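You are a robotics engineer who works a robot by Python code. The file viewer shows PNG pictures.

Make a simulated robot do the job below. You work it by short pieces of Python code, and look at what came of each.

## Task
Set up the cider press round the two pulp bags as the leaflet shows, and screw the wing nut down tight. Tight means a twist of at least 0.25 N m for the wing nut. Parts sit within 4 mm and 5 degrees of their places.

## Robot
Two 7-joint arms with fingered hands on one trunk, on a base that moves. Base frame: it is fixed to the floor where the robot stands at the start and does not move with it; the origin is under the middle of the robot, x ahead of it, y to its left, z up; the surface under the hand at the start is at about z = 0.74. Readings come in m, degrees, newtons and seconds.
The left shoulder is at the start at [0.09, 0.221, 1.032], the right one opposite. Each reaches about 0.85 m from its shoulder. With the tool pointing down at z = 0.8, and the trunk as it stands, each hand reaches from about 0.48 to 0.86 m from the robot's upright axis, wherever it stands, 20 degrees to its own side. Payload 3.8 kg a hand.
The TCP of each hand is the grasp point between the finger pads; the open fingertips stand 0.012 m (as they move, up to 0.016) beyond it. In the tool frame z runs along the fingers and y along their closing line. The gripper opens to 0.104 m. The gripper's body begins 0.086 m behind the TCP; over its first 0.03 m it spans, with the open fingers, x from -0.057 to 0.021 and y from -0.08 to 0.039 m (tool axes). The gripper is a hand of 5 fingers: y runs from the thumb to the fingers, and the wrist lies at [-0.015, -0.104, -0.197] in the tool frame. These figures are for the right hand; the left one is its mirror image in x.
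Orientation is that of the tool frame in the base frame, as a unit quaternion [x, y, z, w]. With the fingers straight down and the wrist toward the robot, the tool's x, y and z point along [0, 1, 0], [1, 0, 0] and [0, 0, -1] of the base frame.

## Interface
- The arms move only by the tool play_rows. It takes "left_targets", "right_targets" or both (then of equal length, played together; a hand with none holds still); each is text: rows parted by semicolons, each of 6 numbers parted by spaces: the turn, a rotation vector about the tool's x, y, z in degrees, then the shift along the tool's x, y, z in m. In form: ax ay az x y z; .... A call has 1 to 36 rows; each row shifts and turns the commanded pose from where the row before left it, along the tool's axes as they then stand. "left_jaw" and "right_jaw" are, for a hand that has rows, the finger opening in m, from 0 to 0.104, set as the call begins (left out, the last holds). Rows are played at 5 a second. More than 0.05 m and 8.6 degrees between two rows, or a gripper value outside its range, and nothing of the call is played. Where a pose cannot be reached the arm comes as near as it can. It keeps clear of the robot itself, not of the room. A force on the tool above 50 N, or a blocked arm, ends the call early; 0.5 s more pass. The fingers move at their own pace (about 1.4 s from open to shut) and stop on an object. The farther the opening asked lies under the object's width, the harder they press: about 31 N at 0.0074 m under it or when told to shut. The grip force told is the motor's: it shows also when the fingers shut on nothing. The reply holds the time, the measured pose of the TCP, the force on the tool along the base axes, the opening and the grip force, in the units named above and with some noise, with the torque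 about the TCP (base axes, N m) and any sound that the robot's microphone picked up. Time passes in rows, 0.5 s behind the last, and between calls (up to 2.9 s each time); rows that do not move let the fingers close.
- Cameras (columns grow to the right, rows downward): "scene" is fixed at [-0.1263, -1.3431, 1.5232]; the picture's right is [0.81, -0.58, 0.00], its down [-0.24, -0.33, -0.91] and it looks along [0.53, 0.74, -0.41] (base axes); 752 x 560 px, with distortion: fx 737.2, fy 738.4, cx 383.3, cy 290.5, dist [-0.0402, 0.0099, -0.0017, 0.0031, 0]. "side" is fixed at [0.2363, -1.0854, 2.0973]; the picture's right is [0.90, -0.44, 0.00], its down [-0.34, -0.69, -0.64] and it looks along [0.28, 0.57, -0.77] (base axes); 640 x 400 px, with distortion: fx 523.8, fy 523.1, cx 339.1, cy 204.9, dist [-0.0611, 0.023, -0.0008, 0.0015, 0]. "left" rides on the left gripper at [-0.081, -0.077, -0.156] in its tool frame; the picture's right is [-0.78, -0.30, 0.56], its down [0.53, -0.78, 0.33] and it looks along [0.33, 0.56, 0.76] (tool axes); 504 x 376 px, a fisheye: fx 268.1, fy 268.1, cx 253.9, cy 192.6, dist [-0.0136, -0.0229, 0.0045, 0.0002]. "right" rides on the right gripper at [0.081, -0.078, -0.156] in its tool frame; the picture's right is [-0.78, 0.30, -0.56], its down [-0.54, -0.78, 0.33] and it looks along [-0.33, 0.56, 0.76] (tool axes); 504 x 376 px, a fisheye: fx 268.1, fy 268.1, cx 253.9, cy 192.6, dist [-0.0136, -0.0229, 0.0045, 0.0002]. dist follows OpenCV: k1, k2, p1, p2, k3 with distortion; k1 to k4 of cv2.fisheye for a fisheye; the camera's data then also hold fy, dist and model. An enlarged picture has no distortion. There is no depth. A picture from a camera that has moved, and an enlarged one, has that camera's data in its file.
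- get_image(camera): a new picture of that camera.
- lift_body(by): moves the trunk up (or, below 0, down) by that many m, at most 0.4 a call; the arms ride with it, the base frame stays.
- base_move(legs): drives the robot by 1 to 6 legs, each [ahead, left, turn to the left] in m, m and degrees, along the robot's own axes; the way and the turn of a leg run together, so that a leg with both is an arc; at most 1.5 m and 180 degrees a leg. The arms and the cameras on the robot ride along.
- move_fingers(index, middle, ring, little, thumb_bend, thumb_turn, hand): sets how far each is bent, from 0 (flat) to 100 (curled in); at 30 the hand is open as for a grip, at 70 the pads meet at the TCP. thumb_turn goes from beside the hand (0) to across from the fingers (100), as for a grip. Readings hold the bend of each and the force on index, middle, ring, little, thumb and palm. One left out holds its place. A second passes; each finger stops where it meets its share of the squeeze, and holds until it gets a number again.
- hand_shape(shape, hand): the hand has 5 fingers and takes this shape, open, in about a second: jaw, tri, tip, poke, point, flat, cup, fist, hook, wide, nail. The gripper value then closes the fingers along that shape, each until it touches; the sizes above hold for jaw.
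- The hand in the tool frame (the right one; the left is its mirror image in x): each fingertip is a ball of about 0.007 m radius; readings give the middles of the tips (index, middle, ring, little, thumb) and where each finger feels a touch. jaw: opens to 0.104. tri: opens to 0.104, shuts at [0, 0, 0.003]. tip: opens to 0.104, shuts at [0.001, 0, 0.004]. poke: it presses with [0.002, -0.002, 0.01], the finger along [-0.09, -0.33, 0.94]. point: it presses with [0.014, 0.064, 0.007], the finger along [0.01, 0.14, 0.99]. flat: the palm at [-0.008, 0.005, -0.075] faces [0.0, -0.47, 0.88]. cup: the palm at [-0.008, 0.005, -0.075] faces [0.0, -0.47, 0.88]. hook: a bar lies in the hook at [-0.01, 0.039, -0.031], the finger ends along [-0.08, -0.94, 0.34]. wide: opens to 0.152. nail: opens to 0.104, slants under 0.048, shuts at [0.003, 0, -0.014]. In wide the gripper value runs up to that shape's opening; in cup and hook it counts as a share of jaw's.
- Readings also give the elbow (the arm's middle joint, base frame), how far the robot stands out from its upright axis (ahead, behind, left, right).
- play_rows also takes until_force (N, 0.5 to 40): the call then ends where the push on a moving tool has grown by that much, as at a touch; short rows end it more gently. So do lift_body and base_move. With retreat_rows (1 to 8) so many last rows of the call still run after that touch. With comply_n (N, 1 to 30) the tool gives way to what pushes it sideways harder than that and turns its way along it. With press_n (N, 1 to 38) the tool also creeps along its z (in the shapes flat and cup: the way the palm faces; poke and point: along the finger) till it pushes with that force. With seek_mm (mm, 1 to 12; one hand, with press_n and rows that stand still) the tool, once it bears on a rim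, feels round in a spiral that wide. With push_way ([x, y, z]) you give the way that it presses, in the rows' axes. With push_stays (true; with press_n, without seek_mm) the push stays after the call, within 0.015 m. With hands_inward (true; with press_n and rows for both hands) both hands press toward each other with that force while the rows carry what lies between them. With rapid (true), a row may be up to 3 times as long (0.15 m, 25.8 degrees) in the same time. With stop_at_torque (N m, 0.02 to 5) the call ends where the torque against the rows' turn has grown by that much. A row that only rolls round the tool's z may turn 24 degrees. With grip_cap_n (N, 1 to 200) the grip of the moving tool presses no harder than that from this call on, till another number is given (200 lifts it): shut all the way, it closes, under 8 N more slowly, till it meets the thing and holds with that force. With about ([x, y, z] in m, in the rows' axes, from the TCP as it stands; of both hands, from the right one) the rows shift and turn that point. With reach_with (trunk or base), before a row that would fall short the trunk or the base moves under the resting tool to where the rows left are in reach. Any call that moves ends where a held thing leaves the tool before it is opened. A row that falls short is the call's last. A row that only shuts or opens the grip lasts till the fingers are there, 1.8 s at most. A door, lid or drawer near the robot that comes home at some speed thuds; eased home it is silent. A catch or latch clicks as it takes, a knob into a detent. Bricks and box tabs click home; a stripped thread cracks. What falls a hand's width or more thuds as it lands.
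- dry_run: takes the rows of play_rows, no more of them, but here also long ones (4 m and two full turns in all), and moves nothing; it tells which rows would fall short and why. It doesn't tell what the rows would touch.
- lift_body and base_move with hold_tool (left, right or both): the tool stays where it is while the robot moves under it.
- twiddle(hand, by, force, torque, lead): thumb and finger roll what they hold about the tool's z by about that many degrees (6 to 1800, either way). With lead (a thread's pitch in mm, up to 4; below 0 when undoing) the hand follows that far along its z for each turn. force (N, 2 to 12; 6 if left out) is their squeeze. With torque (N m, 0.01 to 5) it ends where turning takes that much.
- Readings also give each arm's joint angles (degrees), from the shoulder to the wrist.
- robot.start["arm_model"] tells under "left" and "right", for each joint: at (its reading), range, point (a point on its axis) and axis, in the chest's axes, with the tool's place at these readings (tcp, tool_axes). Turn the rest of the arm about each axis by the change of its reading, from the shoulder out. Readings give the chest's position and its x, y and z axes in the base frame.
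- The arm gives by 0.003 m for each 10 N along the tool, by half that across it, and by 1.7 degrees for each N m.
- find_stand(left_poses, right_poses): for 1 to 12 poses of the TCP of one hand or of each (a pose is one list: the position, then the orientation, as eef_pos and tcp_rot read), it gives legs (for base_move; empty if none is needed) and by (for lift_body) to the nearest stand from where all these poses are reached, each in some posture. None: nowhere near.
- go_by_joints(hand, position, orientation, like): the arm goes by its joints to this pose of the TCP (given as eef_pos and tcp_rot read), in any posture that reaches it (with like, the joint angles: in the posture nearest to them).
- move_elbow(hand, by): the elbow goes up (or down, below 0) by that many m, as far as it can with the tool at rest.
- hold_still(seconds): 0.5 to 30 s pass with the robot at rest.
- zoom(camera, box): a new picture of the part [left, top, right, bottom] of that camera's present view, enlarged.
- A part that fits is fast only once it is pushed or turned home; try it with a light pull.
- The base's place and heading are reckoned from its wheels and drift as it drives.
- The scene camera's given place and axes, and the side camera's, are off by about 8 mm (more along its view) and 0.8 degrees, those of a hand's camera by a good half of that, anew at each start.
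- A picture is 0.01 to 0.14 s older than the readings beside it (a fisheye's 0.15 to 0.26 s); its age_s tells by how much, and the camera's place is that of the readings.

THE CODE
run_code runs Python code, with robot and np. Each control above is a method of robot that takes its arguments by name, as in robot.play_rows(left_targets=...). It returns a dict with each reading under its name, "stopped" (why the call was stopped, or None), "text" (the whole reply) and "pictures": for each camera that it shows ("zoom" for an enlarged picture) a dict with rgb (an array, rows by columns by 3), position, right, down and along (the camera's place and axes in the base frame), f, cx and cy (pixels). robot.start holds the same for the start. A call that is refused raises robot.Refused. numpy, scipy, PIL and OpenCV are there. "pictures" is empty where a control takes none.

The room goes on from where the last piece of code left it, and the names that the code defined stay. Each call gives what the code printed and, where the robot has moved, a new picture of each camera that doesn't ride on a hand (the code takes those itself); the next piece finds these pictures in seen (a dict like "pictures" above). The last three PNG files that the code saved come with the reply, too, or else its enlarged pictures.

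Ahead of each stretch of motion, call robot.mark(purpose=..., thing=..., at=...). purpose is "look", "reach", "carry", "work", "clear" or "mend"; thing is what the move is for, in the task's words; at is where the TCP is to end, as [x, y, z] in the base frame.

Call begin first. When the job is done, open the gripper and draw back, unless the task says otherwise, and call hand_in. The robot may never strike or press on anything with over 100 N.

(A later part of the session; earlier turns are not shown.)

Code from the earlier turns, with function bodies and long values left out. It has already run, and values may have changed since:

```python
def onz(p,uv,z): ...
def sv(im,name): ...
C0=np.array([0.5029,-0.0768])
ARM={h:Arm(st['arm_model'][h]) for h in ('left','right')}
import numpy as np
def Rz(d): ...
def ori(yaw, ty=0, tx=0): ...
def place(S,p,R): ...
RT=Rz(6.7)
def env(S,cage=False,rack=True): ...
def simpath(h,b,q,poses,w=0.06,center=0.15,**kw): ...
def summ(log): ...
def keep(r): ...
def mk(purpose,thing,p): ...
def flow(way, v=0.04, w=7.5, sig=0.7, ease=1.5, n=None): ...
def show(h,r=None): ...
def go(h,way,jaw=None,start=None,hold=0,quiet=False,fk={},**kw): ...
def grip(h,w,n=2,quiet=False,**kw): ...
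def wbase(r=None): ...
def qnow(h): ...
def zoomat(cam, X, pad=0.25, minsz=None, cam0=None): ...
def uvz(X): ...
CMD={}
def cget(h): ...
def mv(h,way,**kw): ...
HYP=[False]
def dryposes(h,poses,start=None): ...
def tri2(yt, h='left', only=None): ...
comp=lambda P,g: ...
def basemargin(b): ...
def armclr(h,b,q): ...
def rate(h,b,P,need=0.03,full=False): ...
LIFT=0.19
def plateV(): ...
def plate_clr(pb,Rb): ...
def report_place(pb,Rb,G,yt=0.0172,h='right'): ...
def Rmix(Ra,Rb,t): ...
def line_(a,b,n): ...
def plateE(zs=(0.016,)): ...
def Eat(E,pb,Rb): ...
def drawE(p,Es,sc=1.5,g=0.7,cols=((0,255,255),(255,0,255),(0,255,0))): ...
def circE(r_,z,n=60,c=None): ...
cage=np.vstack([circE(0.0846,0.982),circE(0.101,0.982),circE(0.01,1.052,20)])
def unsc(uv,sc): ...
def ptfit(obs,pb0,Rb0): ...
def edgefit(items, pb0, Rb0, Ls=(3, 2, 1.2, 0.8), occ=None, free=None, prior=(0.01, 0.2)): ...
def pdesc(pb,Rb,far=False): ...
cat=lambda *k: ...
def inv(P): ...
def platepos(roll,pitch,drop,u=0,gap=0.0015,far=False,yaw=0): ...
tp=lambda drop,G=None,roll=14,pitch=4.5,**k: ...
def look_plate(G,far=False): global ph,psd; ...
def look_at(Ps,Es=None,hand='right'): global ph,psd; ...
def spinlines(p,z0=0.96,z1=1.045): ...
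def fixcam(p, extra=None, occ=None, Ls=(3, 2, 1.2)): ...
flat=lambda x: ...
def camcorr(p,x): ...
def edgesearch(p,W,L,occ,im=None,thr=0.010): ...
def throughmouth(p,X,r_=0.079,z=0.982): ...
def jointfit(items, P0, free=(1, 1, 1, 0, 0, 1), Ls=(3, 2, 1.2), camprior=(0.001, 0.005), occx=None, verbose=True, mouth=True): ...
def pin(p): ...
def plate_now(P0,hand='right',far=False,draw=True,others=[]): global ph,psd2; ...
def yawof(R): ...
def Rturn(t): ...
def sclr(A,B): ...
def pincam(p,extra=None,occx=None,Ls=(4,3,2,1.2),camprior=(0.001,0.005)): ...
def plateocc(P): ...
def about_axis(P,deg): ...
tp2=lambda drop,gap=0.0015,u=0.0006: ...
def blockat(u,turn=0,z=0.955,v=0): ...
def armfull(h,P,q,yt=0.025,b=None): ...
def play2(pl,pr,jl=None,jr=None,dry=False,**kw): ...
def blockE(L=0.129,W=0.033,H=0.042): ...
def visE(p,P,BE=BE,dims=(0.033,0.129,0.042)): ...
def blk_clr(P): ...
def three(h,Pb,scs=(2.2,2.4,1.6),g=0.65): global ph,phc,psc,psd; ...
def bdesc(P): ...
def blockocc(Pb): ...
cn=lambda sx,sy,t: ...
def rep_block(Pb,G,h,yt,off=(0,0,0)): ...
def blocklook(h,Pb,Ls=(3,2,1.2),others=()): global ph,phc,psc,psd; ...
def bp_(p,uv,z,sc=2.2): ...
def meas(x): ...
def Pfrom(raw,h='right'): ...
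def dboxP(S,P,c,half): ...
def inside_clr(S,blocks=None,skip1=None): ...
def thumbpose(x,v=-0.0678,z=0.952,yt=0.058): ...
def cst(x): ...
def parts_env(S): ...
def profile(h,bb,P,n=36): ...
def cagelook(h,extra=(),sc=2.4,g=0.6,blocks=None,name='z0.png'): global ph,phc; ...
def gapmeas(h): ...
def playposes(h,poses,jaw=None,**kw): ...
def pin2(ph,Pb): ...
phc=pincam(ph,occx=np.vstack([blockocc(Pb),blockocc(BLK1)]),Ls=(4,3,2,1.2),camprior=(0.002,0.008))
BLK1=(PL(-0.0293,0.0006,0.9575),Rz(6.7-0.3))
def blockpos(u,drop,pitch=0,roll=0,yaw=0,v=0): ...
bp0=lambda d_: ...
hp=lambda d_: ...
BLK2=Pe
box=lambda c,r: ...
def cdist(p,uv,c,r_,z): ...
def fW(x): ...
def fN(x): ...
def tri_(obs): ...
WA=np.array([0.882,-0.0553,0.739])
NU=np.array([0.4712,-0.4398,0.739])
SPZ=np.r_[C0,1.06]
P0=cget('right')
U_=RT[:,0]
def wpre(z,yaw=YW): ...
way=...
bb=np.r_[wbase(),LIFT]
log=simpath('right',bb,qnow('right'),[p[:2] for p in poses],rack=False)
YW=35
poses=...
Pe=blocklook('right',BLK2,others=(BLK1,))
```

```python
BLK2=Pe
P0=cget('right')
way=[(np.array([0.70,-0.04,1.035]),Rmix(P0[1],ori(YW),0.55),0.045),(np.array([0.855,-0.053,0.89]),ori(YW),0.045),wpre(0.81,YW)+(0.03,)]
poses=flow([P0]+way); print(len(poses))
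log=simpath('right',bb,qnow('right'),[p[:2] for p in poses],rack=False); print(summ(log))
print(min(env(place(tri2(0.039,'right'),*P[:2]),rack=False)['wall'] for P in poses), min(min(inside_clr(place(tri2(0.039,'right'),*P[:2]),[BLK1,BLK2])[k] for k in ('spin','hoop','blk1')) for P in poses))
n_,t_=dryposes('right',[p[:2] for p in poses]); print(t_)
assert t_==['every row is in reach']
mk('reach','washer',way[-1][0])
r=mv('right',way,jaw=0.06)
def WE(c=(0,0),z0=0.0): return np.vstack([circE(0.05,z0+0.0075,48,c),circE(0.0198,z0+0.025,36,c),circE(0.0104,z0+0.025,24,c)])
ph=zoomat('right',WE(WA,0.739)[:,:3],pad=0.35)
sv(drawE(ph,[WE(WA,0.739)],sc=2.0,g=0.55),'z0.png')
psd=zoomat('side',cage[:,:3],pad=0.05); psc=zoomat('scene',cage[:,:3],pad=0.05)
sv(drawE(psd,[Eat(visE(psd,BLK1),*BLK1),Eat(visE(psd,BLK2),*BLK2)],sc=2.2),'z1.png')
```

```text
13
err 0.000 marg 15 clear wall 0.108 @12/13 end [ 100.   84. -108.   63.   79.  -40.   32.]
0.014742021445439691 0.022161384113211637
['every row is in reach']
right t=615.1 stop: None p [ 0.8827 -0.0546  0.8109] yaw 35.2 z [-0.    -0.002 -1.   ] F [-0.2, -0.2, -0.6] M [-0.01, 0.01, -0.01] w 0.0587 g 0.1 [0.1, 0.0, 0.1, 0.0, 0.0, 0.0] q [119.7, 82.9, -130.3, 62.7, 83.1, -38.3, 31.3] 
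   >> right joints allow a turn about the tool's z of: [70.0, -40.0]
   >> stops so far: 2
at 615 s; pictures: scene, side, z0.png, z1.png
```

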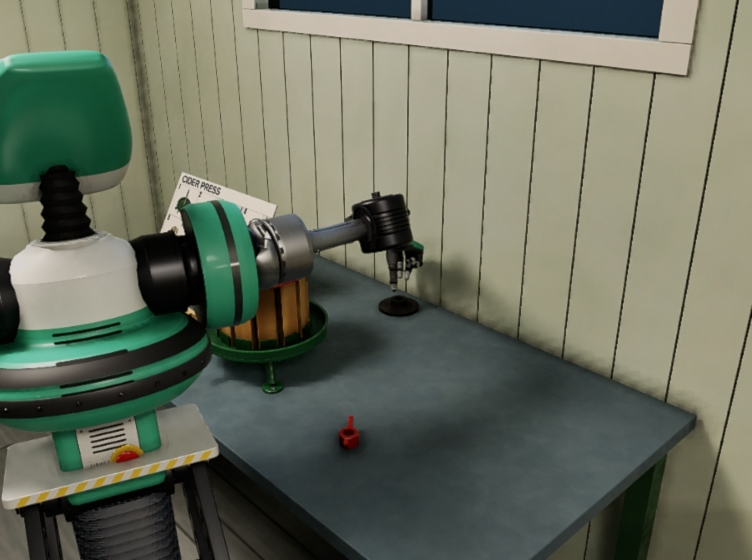

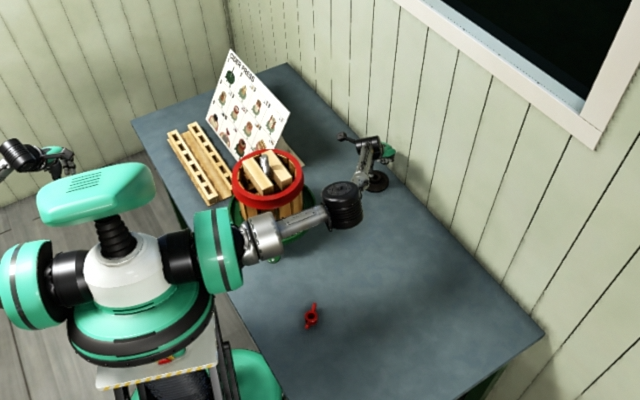

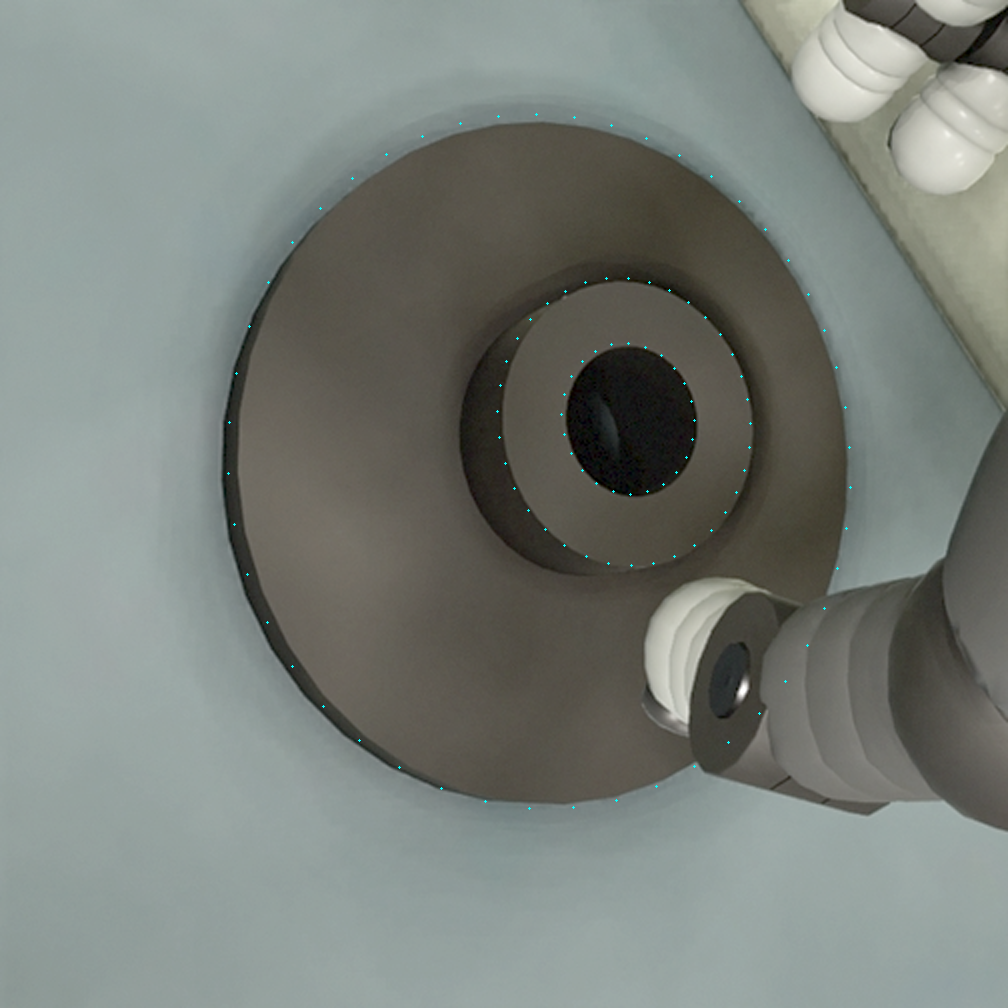

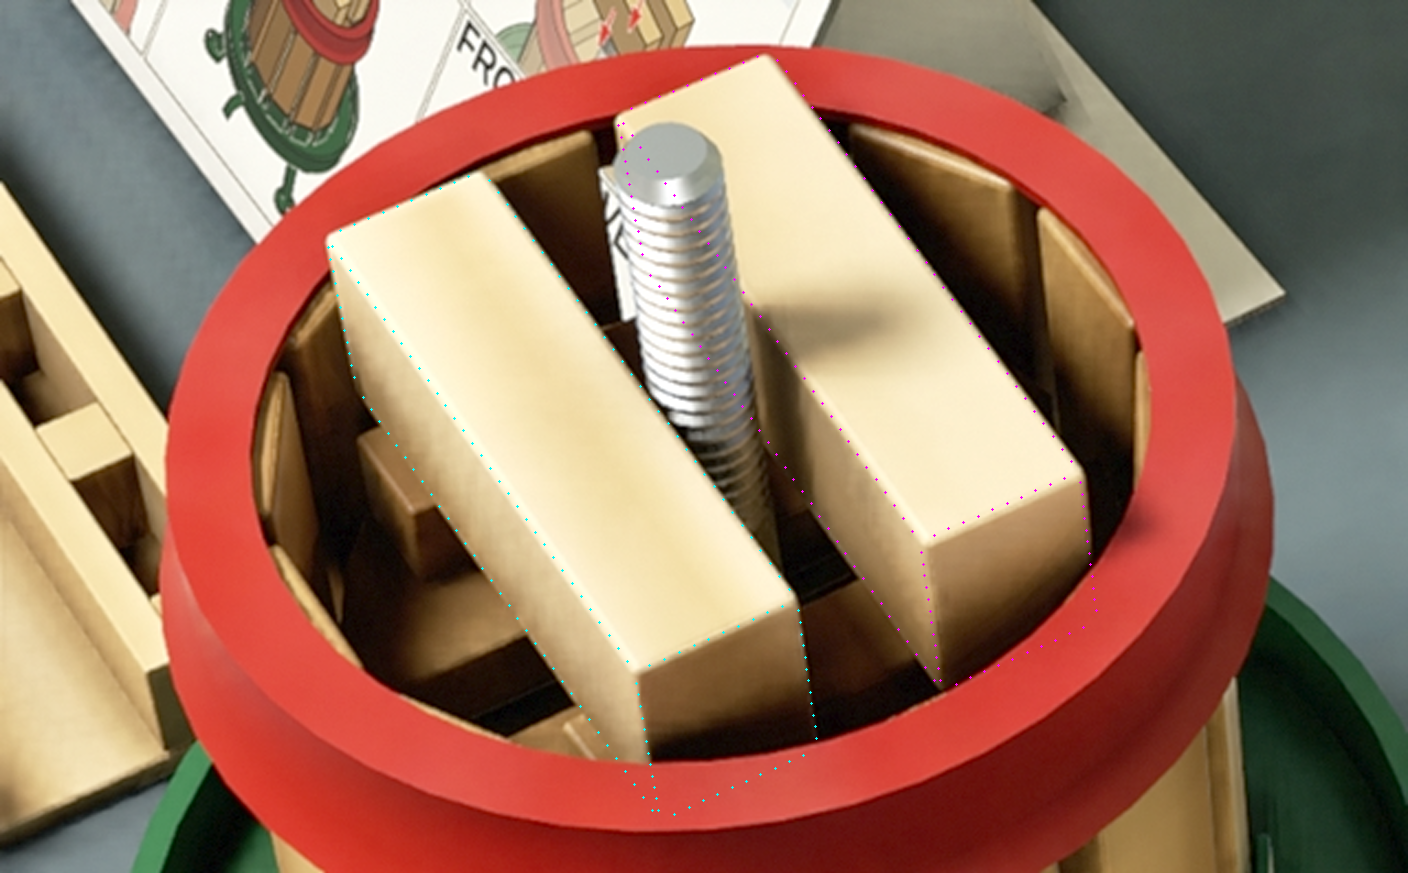

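```python
obsA=[(psd,cn(-1,-1,1),unsc((928,544),2.2)),(psd,cn(1,-1,1),unsc((1081,473),2.2)),(psd,cn(1,1,1),unsc((769,55),2.2)),(psd,cn(-1,1,1),unsc((617,119),2.2))]
obsB=[(psd,cn(-1,-1,1),unsc((637,672),2.2)),(psd,cn(1,-1,1),unsc((795,597),2.2)),(psd,cn(1,1,1),unsc((480,172),2.2)),(psd,cn(-1,1,1),unsc((328,238),2.2))]
for ob,u0 in ((obsA,0.03),(obsB,-0.03)):
    Q=np.array([uvz(onz(p,uv,0.9995)) for p,X,uv in ob]); print(np.round(Q.mean(0)*1e3,1),'yaw %.2f'%np.degrees(np.arctan2(-(Q[2,0]+Q[3,0]-Q[0,0]-Q[1,0]),Q[2,1]+Q[3,1]-Q[0,1]-Q[1,1])))
cw=onz(ph,unsc((632,421),2.0),0.764); print(cw)
tgt=np.r_[(cw[:2]+WA[:2])/2,0.7612]
poses=[(np.r_[tgt[:2],z],ori(YW)) for z in (0.80,0.785,0.773,0.766,0.7612)]
mk('reach','washer',tgt)
r=playposes('right',poses,0.06,until_force=3)
ph=zoomat('right',WE(WA,0.739)[:,:3],pad=0.2)
sv(drawE(ph,[WE(WA,0.739)],sc=2.0,g=0.55),'z0.png')
psc=zoomat('scene',WE(WA,0.739)[:,:3],pad=0.2); sv(drawE(psc,[],sc=1.5,g=0.55),'z1.png')
```

```text
[ 31.   -0.7 999.5] yaw -0.98
[-29.3   0.5 999.5] yaw -0.16
[ 0.8821 -0.056   0.764 ]
right t=617.5 stop: None p [ 0.8821 -0.0552  0.7601] yaw 35.1 z [ 0.001 -0.001 -1.   ] F [0.6, -0.5, -0.6] M [0.01, -0.02, 0.04] w 0.0587 g 0.0 [0.0, 0.0, 0.0, 0.1, 0.0, 0.0] q [107.5, 79.3, -127.6, 58.7, 87.3, -30.4, 32.6] 
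   >> right joints allow a turn about the tool's z of: [70.0, 0.0]
   >> stops so far: 2
at 618 s; pictures: scene, side, z0.png, z1.png
```

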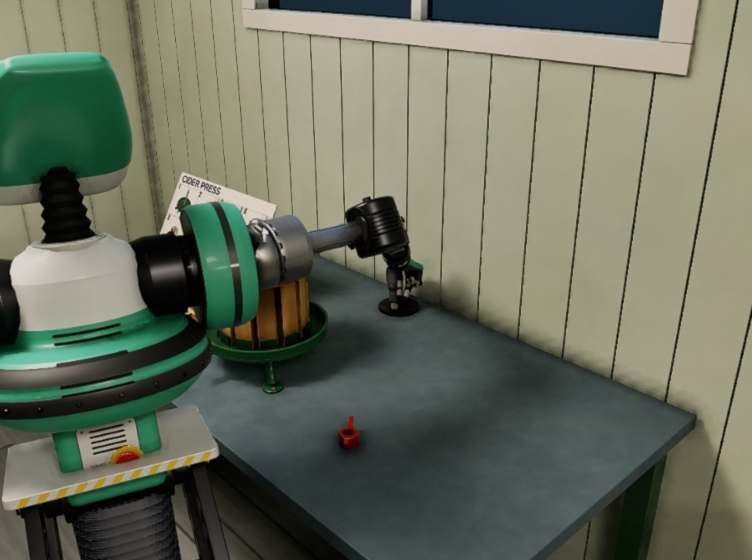

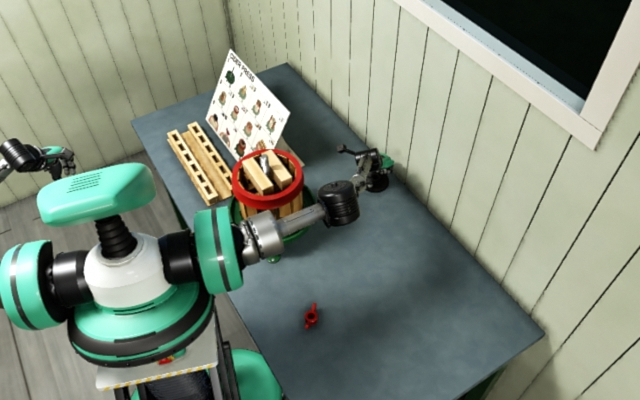

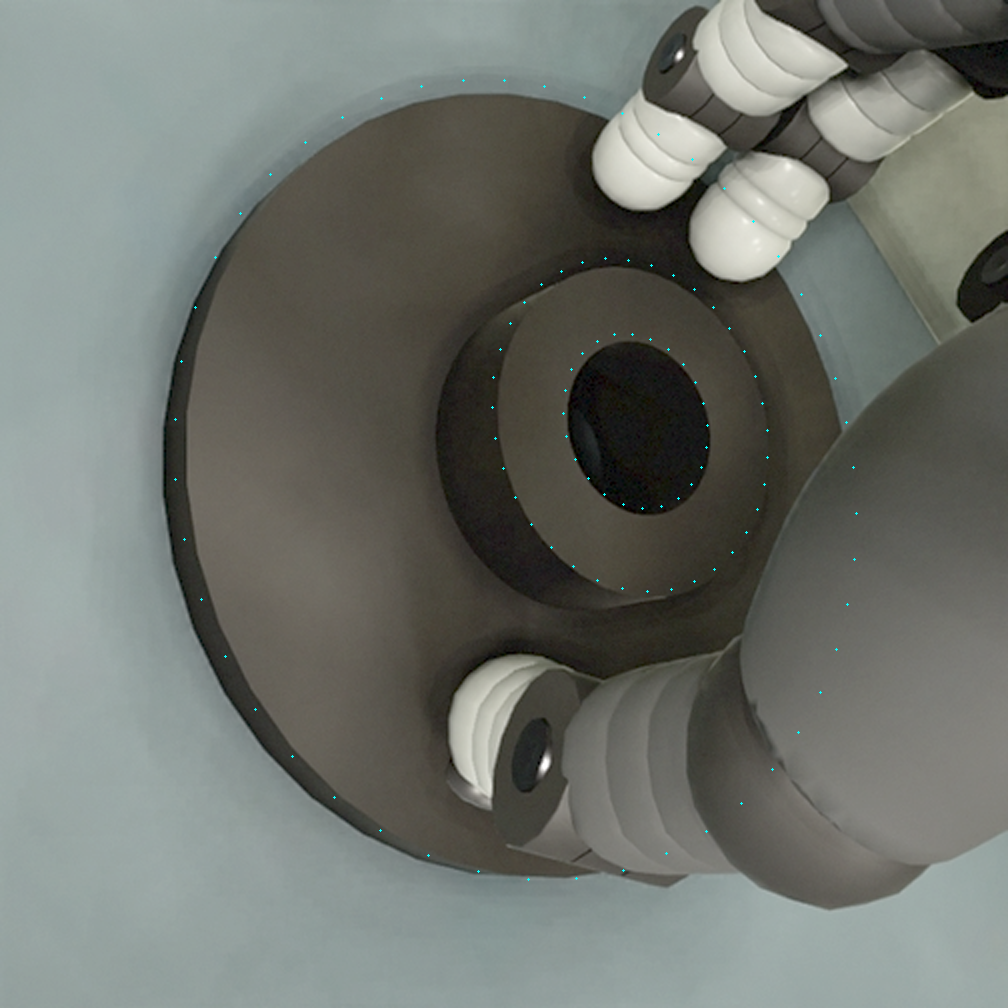

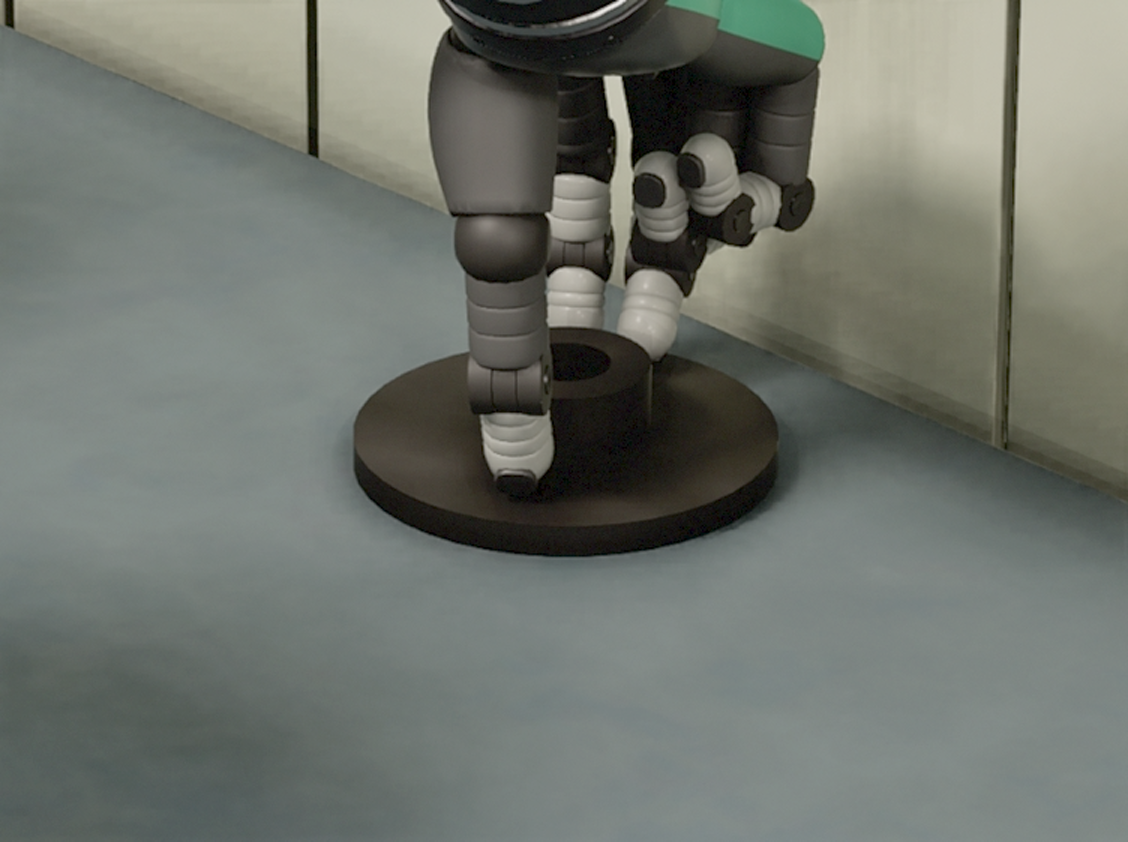

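```python
mk('reach','washer',tgt)
r=grip('right',0.0,n=3,grip_cap_n=26)
print(r['right_fingertips'],r['trunk travel left (down, up)'])
assert r['right_gripper_width']>0.025
P0=cget('right')
back=np.array([-0.9,-0.25,0])
poses=[(P0[0]+[0,0,0.005],P0[1]),(P0[0]+[0,0,0.016]+0.002*back,P0[1]),(P0[0]+[0,0,0.034]+0.010*back,P0[1]),(P0[0]+[0,0,0.055]+0.026*back,P0[1]),(P0[0]+[0,0,0.07]+0.04*back,P0[1])]
mk('carry','washer',poses[-1][0])
r=playposes('right',poses,0.0)
GW=(np.array([0,0,0.0222]),ori(0).T)
Pw=comp(cget('right'),GW)
ph=zoomat('right',Eat(WE(),*Pw)[:,:3],pad=0.2)
sv(drawE(ph,[Eat(WE(),*Pw)],sc=2.0,g=0.55),'z0.png')
psc=zoomat('scene',Eat(WE(),*Pw)[:,:3],pad=0.2); sv(drawE(psc,[Eat(WE(),*Pw)],sc=1.5,g=0.55),'z1.png')
print(r['text'])
```

```text
right t=619.4 stop: None p [ 0.8821 -0.0554  0.7602] yaw 35.1 z [-0.    -0.002 -1.   ] F [-0.9, 0.7, 0.2] M [-0.02, -0.01, 0.0] w 0.0281 g 25.9 [11.2, 14.5, 0.0, 0.0, 25.5, 0.0] q [107.5, 79.4, -127.7, 58.8, 87.1, -30.4, 32.8] 
   >> left_mean force: [0.03, -0.16, 0.01]
   >> right_mean force: [0.0, 0.19, 0.3]
   >> right_touch: [[0.0066, 0.0158, 0.0044], [-0.0078, 0.0178, 0.0036], -, -, [0.0002, -0.0204, 0.0027]]
   >> right joints allow a turn about the tool's z of: [70.0, 0.0]
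   >> stops so far: 2
[[0.0083, 0.0201, 0.0041], [-0.0081, 0.0215, 0.0035], [-0.0251, -0.0077, -0.0589], [-0.0366, -0.008, -0.0649], [0.0014, -0.0251, 0.0025]] [-0.185, 0.271]
right t=620.9 stop: None p [ 0.8479 -0.066   0.8339] yaw 35.1 z [ 0.003 -0.001 -1.   ] F [-0.1, -0.6, -6.3] M [0.06, 0.05, -0.01] w 0.0259 g 26.0 [11.3, 13.5, 0.0, 0.0, 24.2, 0.1] q [118.6, 92.9, -118.4, 78.2, 68.5, -47.9, 38.9] 
   >> right_touch: [[0.0064, 0.0163, 0.0044], [-0.0082, 0.0171, 0.0044], -, -, [0.0, -0.0204, 0.0029]]
   >> right joints allow a turn about the tool's z of: [100.0, -70.0]
   >> stops so far: 2
time_s: 620.9
left_eef_pos: [-0.0139, 0.084, 1.0516]
left_tcp_rot: [0.171, 0.985, -0.002, -0.002]
left_contact_force: [0.2, -0.3, 0.7]
left_moment: [-0.01, 0.03, 0.02]
left_gripper_width: 0.0415
left_grip_force: 0.0
left_shape: tri
left_bend: [55.0, 54.0, 95.0, 96.0, 53.0, 100.0]
left_finger forces: [0.1, 0.0, 0.0, 0.0, 0.1, 0.0]
left_fingertips: [[-0.009, 0.0273, 0.0036], [0.0088, 0.0272, 0.0032], [0.0255, -0.007, -0.0569], [0.0363, -0.0078, -0.0607], [0.0005, -0.0292, 0.003]]
left_joint angles: [89.3, 65.3, -47.4, 132.4, 76.7, -96.0, 52.6]
left_elbow: [-0.3455, -0.0797, 1.0933]
right_eef_pos: [0.847, -0.063, 0.8352]
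right_tcp_rot: [0.46, 0.888, 0.0, 0.002]
right_contact_force: [-0.1, -0.6, -6.3]
right_moment: [0.06, 0.05, -0.01]
right_gripper_width: 0.0259
right_grip_force: 26.0
right_shape: tri
right_bend: [60.0, 59.0, 100.0, 100.0, 57.0, 100.0]
right_finger forces: [11.3, 13.5, 0.0, 0.0, 24.2, 0.1]
right_fingertips: [[0.0076, 0.0201, 0.004], [-0.0094, 0.0212, 0.0039], [-0.0253, -0.0049, -0.0656], [-0.0376, -0.0058, -0.0698], [0.0014, -0.0251, 0.0025]]
right_touch: [[0.0064, 0.0163, 0.0044], [-0.0082, 0.0171, 0.0044], -, -, [0.0, -0.0204, 0.0029]]
right_joint angles: [118.6, 92.9, -118.4, 78.2, 68.5, -47.9, 38.9]
right_elbow: [0.5984, -0.4078, 1.0923]
right joints allow a turn about the tool's z of: [100.0, -70.0]
trunk travel left (down, up): [-0.185, 0.271]
robot x, y, heading: [0.0768, -0.378, 78.1]
stands out: [0.518, 0.378, 0.551, 0.746]
chest position: [0.0841, -0.3564, 1.1119]
chest axes: [[0.2029, 0.9601, -0.1924], [-0.9784, 0.2069, 0.0007], [0.0405, 0.1881, 0.9813]]
stops so far: 2
at 621 s; pictures: scene, side, z0.png, z1.png
```

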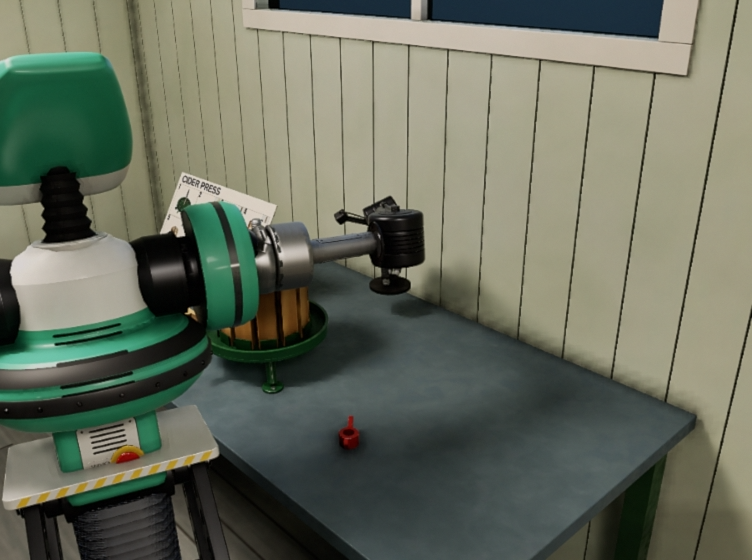

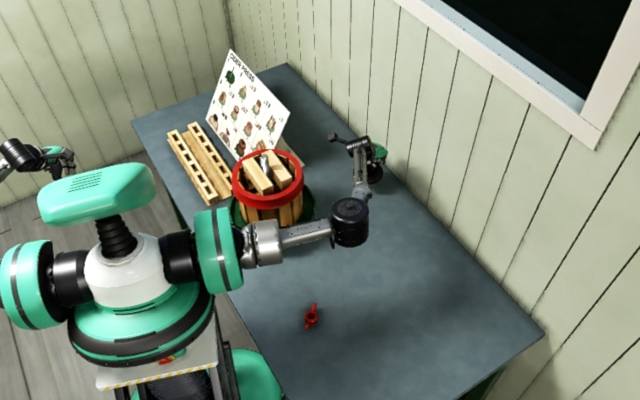

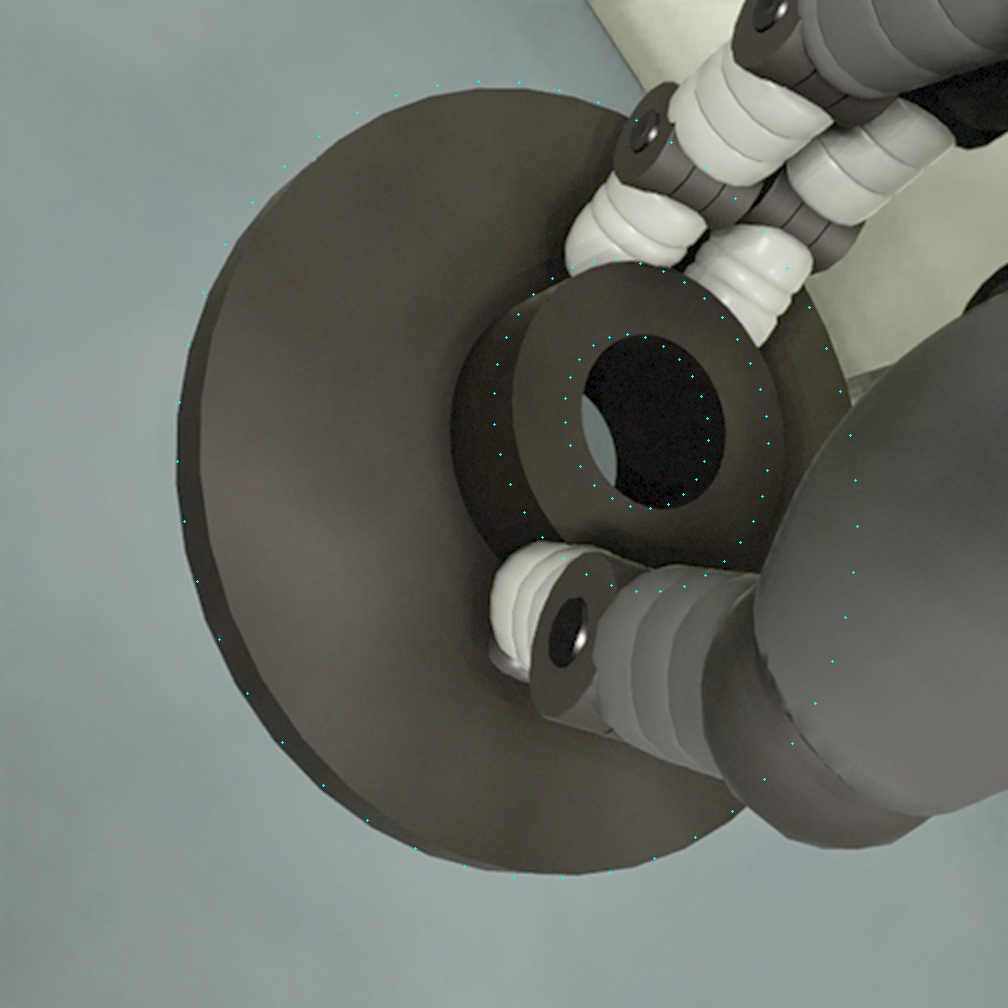

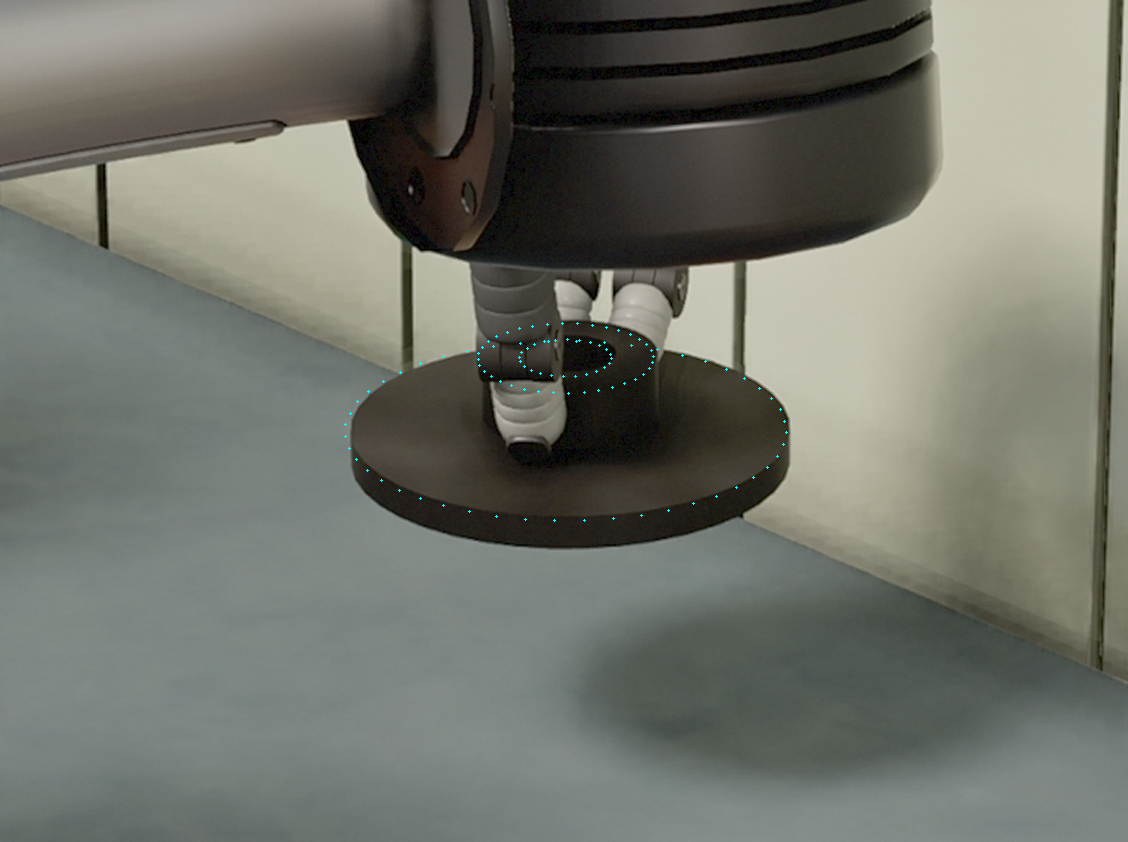

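```python
HYP[0]=True
b44=np.r_[wbase(),0.44]
Pc=cget('right'); P1=(Pc[0]+[0,0,0.255],Pc[1])
q1=simpath('right',b44,qnow('right'),[P1]*4,rack=False,center=0.0)[-1][4]; print(np.round(np.degrees(q1)))
for yw in (0,35,120,150,170):
    mid=(np.array([0.68,-0.085,1.125]),ori((35+yw)/2))
    way=[mid,(np.r_[C0,1.115],ori(yw)),(np.r_[C0,1.022],ori(yw))]
    ps=[p[:2] for p in flow([P1]+way)]
    log=simpath('right',b44,q1,ps,rack=False); print(yw,summ(log),np.round(log[-1][5],2))
    if yw==150: qs=log[-1][4]
# range about the spindle from that posture
for sg in (1,-1):
    ps=[(np.r_[C0,1.065],ori(150+sg*d)) for d in range(0,301,10)]
    log=simpath('right',b44,qs,ps,rack=False)
    for d,l_ in zip(range(0,301,10),log):
        if d%30==0: print(150+sg*d,'err %.3f marg %.0f'%l_[:2],np.round(np.degrees(l_[4])),np.round(l_[5],2))
HYP[0]=False
```

```text
[ 110.   82. -127.   67.   77.  -41.   39.]
0 err 0.000 marg 12 clear spindle 0.155 @12/13 end [  79.   70. -103.  120.   46.  -96.  135.] [ 0.58 -0.34  1.34]
35 err 0.000 marg 10 clear spindle 0.154 @12/13 end [  78.   83. -105.  128.   31.  -75.  105.] [ 0.59 -0.4   1.35]
120 err 0.000 marg 27 clear wall 0.150 @0/16 end [  79.   93. -104.  112.  104.  -32.  -38.] [ 0.59 -0.46  1.36]
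150 err 0.000 marg 35 clear wall 0.148 @0/20 end [ 76.  85. -98.  99. 124. -51. -78.] [ 0.59 -0.42  1.35]
170 err 0.000 marg 35 clear wall 0.147 @0/22 end [ 72.  79. -92.  92. 126. -66. -94.] [ 0.59 -0.38  1.34]
150 err 0.000 marg 41 [ 78.  88. -93. 103. 123. -57. -73.] [ 0.59 -0.43  1.36]
180 err 0.000 marg 38 [ 76.  78. -89.  91. 124. -77. -98.] [ 0.59 -0.38  1.35]
210 err 0.000 marg 20 [  75.   68.  -85.   84.  118.  -95. -118.] [ 0.58 -0.33  1.33]
240 err 0.000 marg 7 [  75.   62.  -85.   83.  107. -108. -139.] [ 0.57 -0.3   1.33]
270 err 0.000 marg 1 [  77.   59.  -88.   89.   95. -114. -160.] [ 0.56 -0.29  1.33]
300 err 0.040 marg 0 [ 110.   55. -131.  103.   94. -101. -172.] [ 0.56 -0.28  1.41]
330 err 0.073 marg 0 [ 119.   44. -147.  120.   79.  -89. -172.] [ 0.53 -0.24  1.45]
360 err 0.126 marg 0 [ 118.   31. -147.  125.   72.  -91. -172.] [ 0.48 -0.19  1.46]
390 err 0.181 marg 0 [ 106.   40. -147.  144.   38. -109. -172.] [ 0.52 -0.21  1.41]
420 err 0.247 marg 0 [ 104.   19. -147.  144.   45. -115. -172.] [ 0.43 -0.15  1.4 ]
450 err 0.309 marg 0 [ 154.  -23. -147.  144.   69.  -53. -172.] [ 0.2  -0.23  1.59]
150 err 0.000 marg 41 [ 78.  88. -93. 103. 123. -57. -73.] [ 0.59 -0.43  1.36]
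120 err 0.000 marg 29 [ 73.  96. -91. 115. 104. -38. -35.] [ 0.58 -0.47  1.37]
90 err 0.000 marg 18 [ 68.  99. -88. 126.  62. -35.  28.] [ 0.58 -0.48  1.38]
60 err 0.000 marg 11 [ 67.  95. -88. 133.  38. -57.  75.] [ 0.59 -0.46  1.37]
30 err 0.000 marg 13 [ 65.  84. -84. 131.  37. -83. 104.] [ 0.59 -0.41  1.35]
0 err 0.000 marg 10 [  64.   72.  -80.  123.   45. -105.  128.] [ 0.58 -0.36  1.32]
-30 err 0.000 marg 0 [  70.   64.  -84.  112.   61. -115.  154.] [ 0.57 -0.32  1.32]
-60 err 0.019 marg 0 [  78.   60.  -90.   97.   79. -115.  172.] [ 0.56 -0.29  1.33]
-90 err 0.059 marg 0 [ 111.   41. -147.   72.  128.  -96.  172.] [ 0.52 -0.22  1.42]
-120 err 0.105 marg 0 [  86.   27. -147.   21.  150. -115.  172.] [ 0.47 -0.17  1.32]
-150 err 0.164 marg 0 [  73.   30. -144.    2.  164. -115.  172.] [ 0.47 -0.2   1.26]
at 621 s; pictures: none, as the robot has not moved
```

```python
Pc=cget('right')
mk('carry','washer',Pc[0]+[0,0,0.255])
r=keep(robot.lift_body(by=0.255)); CMD['right']=None; CMD['left']=None; show('right',r); print(r['trunk travel left (down, up)'],r['chest position'],r['left_eef_pos'])
LIFT=-r['trunk travel left (down, up)'][0]; print(LIFT)
P1=cget('right'); print(P1[0],np.round(P1[1],3))
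Pw=comp(P1,GW)
ph=zoomat('right',Eat(WE(),*Pw)[:,:3],pad=0.2)
sv(drawE(ph,[Eat(WE(),*Pw)],sc=2.0,g=0.55),'z0.png')
psc=zoomat('scene',Eat(WE(),*Pw)[:,:3],pad=0.2); sv(drawE(psc,[Eat(WE(),*Pw)],sc=1.5,g=0.55),'z1.png')
psd=zoomat('side',Eat(WE(),*Pw)[:,:3],pad=0.2); sv(drawE(psd,[Eat(WE(),*Pw)],sc=1.5,g=0.55),'z2.png')
```

```text
right t=624.8 stop: None p [ 0.8474 -0.0638  1.0837] yaw 35.0 z [-0.001  0.005 -1.   ] F [-0.8, -1.3, -5.5] M [-0.01, -0.01, 0.01] w 0.026 g 26.3 [10.9, 14.0, 0.0, 0.1, 25.3, 0.0] q [58.7, 80.1, -67.3, 64.7, 67.7, -48.0, 36.2] 
   >> right_touch: [[0.0085, 0.0161, 0.004], [-0.0089, 0.0169, 0.0044], -, -, [-0.001, -0.0212, 0.0032]]
   >> stops so far: 2
[-0.44, 0.016] [0.0734, -0.4093, 1.37] [-0.0129, 0.0836, 1.3034]
0.44
[ 0.8465 -0.0652  1.087 ] [[-0.573  0.819  0.   ]
 [ 0.819  0.573 -0.   ]
 [-0.     0.    -1.   ]]
at 625 s; pictures: scene, side, z0.png, z1.png, z2.png
```

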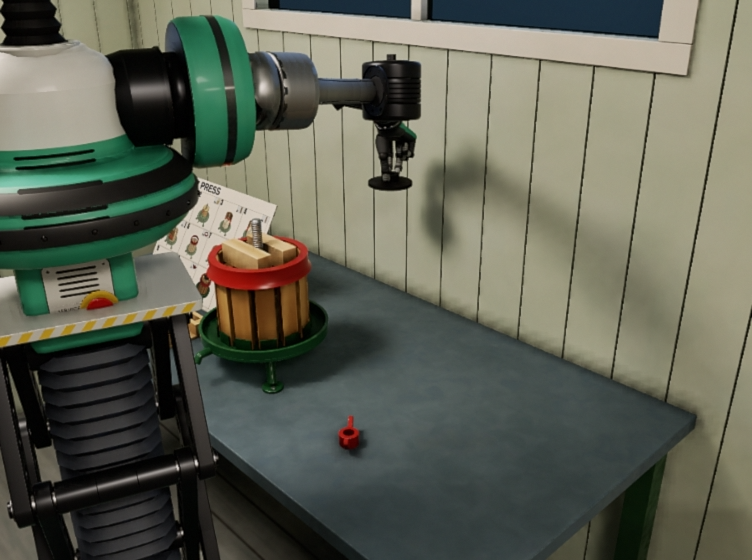

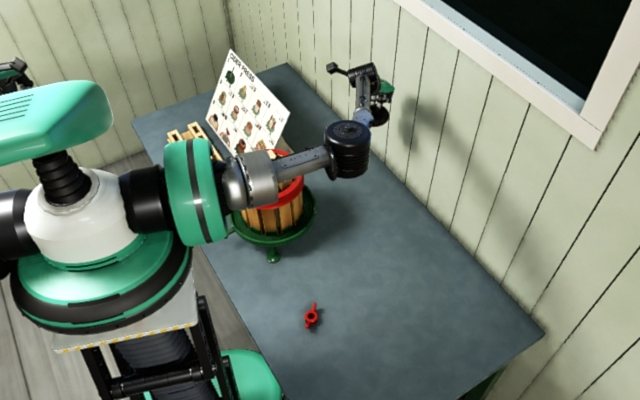

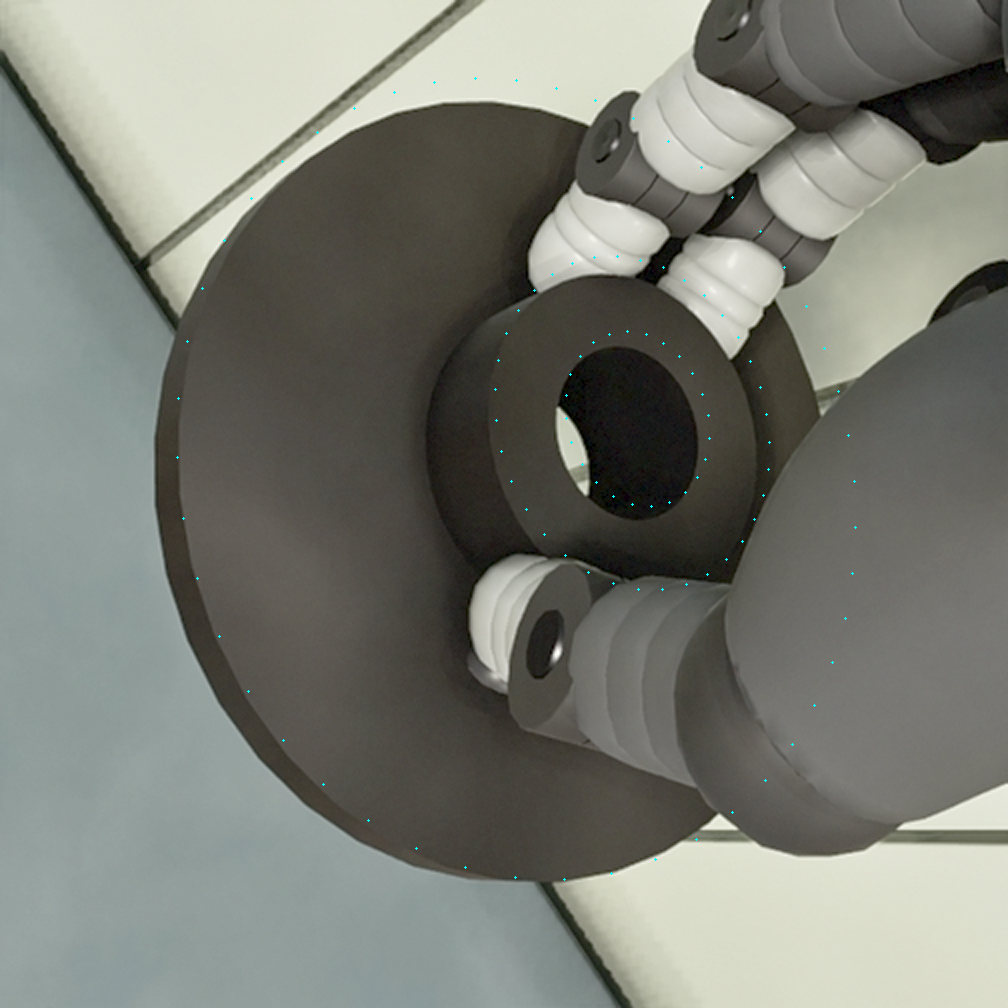

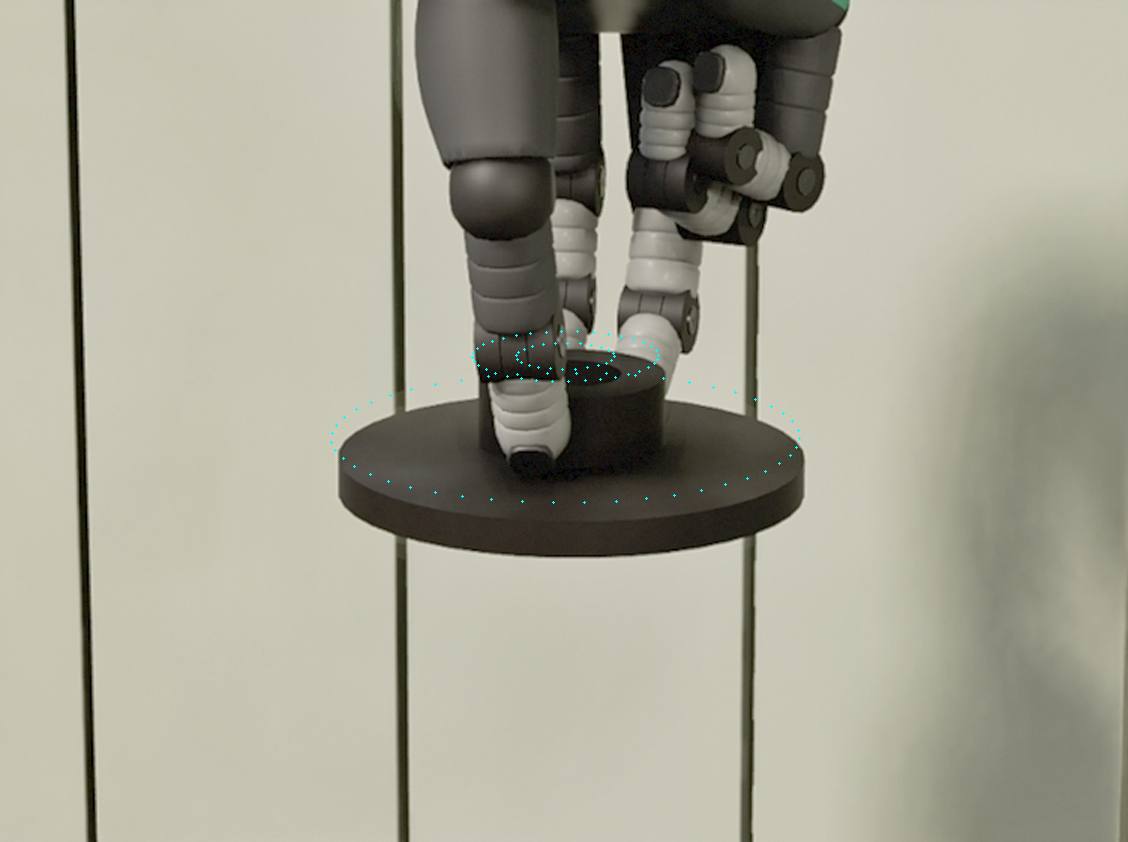

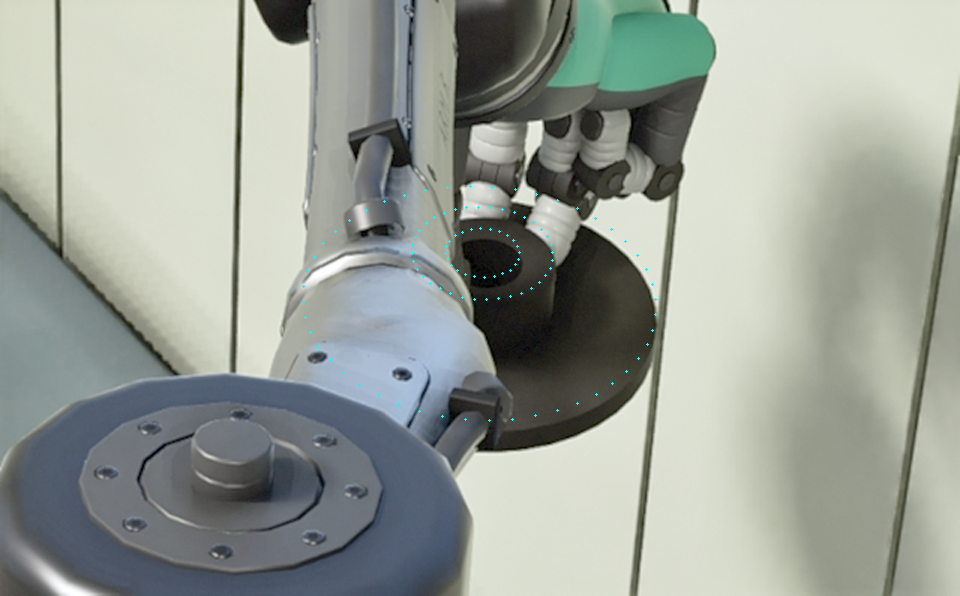

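```python
P1=cget('right'); YP=150
way=[(np.array([0.69,-0.085,1.108]),ori(88)),(np.r_[C0+[0.03,-0.003],1.105],ori(YP-7)),(np.r_[C0,1.088],ori(YP),0.015)]
ps=[p[:2] for p in flow([P1]+way)]; print(len(ps))
bb=np.r_[wbase(),LIFT]
log=simpath('right',bb,qnow('right'),ps,rack=False); print(summ(log))
print([np.round(p[0],3).tolist() for p in ps[-6:]])
print(min(min(env(place(tri2(0.022,'right'),*P),rack=False).values()) for P in ps))
n_,t_=dryposes('right',ps); print(t_); assert t_==['every row is in reach']
mk('carry','washer',way[-1][0])
r=mv('right',way,jaw=0.0)
def wlook(Pw,g=0.55):
    global ph,phc,psd,psc
    X=Eat(WE(),*Pw)[:,:3]
    ph=zoomat('right',np.vstack([X,cage[:,:3]]),pad=0.02); psc=zoomat('scene',np.vstack([X,np.r_[C0,1.0][None]]),pad=0.1); psd=zoomat('side',np.vstack([X,np.r_[C0,1.0][None]]),pad=0.1)
    sv(drawE(ph,[Eat(WE(),*Pw),cage],sc=2.2,g=g),'z0.png'); sv(drawE(psc,[Eat(WE(),*Pw),cage],sc=1.8,g=g),'z1.png'); sv(drawE(psd,[Eat(WE(),*Pw),cage],sc=1.5,g=g),'z2.png')
GW=(np.array([0,0,0.025]),ori(0).T)
Pw=comp(cget('right'),GW); wlook(Pw)
```

```text
19
err 0.000 marg 42 clear wall 0.148 @0/19 end [ 53.  87. -65. 102. 120. -61. -69.]
[[0.57, -0.081, 1.106], [0.55, -0.08, 1.105], [0.533, -0.079, 1.102], [0.519, -0.078, 1.097], [0.507, -0.077, 1.09], [0.503, -0.077, 1.088]]
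0.026878124251329016
['every row is in reach']
right t=629.1 stop: None p [ 0.5023 -0.077   1.087 ] yaw 150.0 z [-0.002 -0.002 -1.   ] F [0.8, -0.7, -5.5] M [0.01, -0.01, -0.03] w 0.026 g 26.0 [11.0, 14.4, 0.0, 0.0, 25.2, 0.0] q [55.8, 86.7, -68.1, 102.0, 120.7, -61.0, -69.2] 
   >> right_touch: [[0.0076, 0.0164, 0.0043], [-0.0084, 0.0169, 0.0041], -, -, [-0.0012, -0.0205, 0.0029]]
   >> right joints allow a turn about the tool's z of: [200.0, -130.0]
   >> stops so far: 2
at 629 s; pictures: scene, side, z0.png, z1.png, z2.png
```

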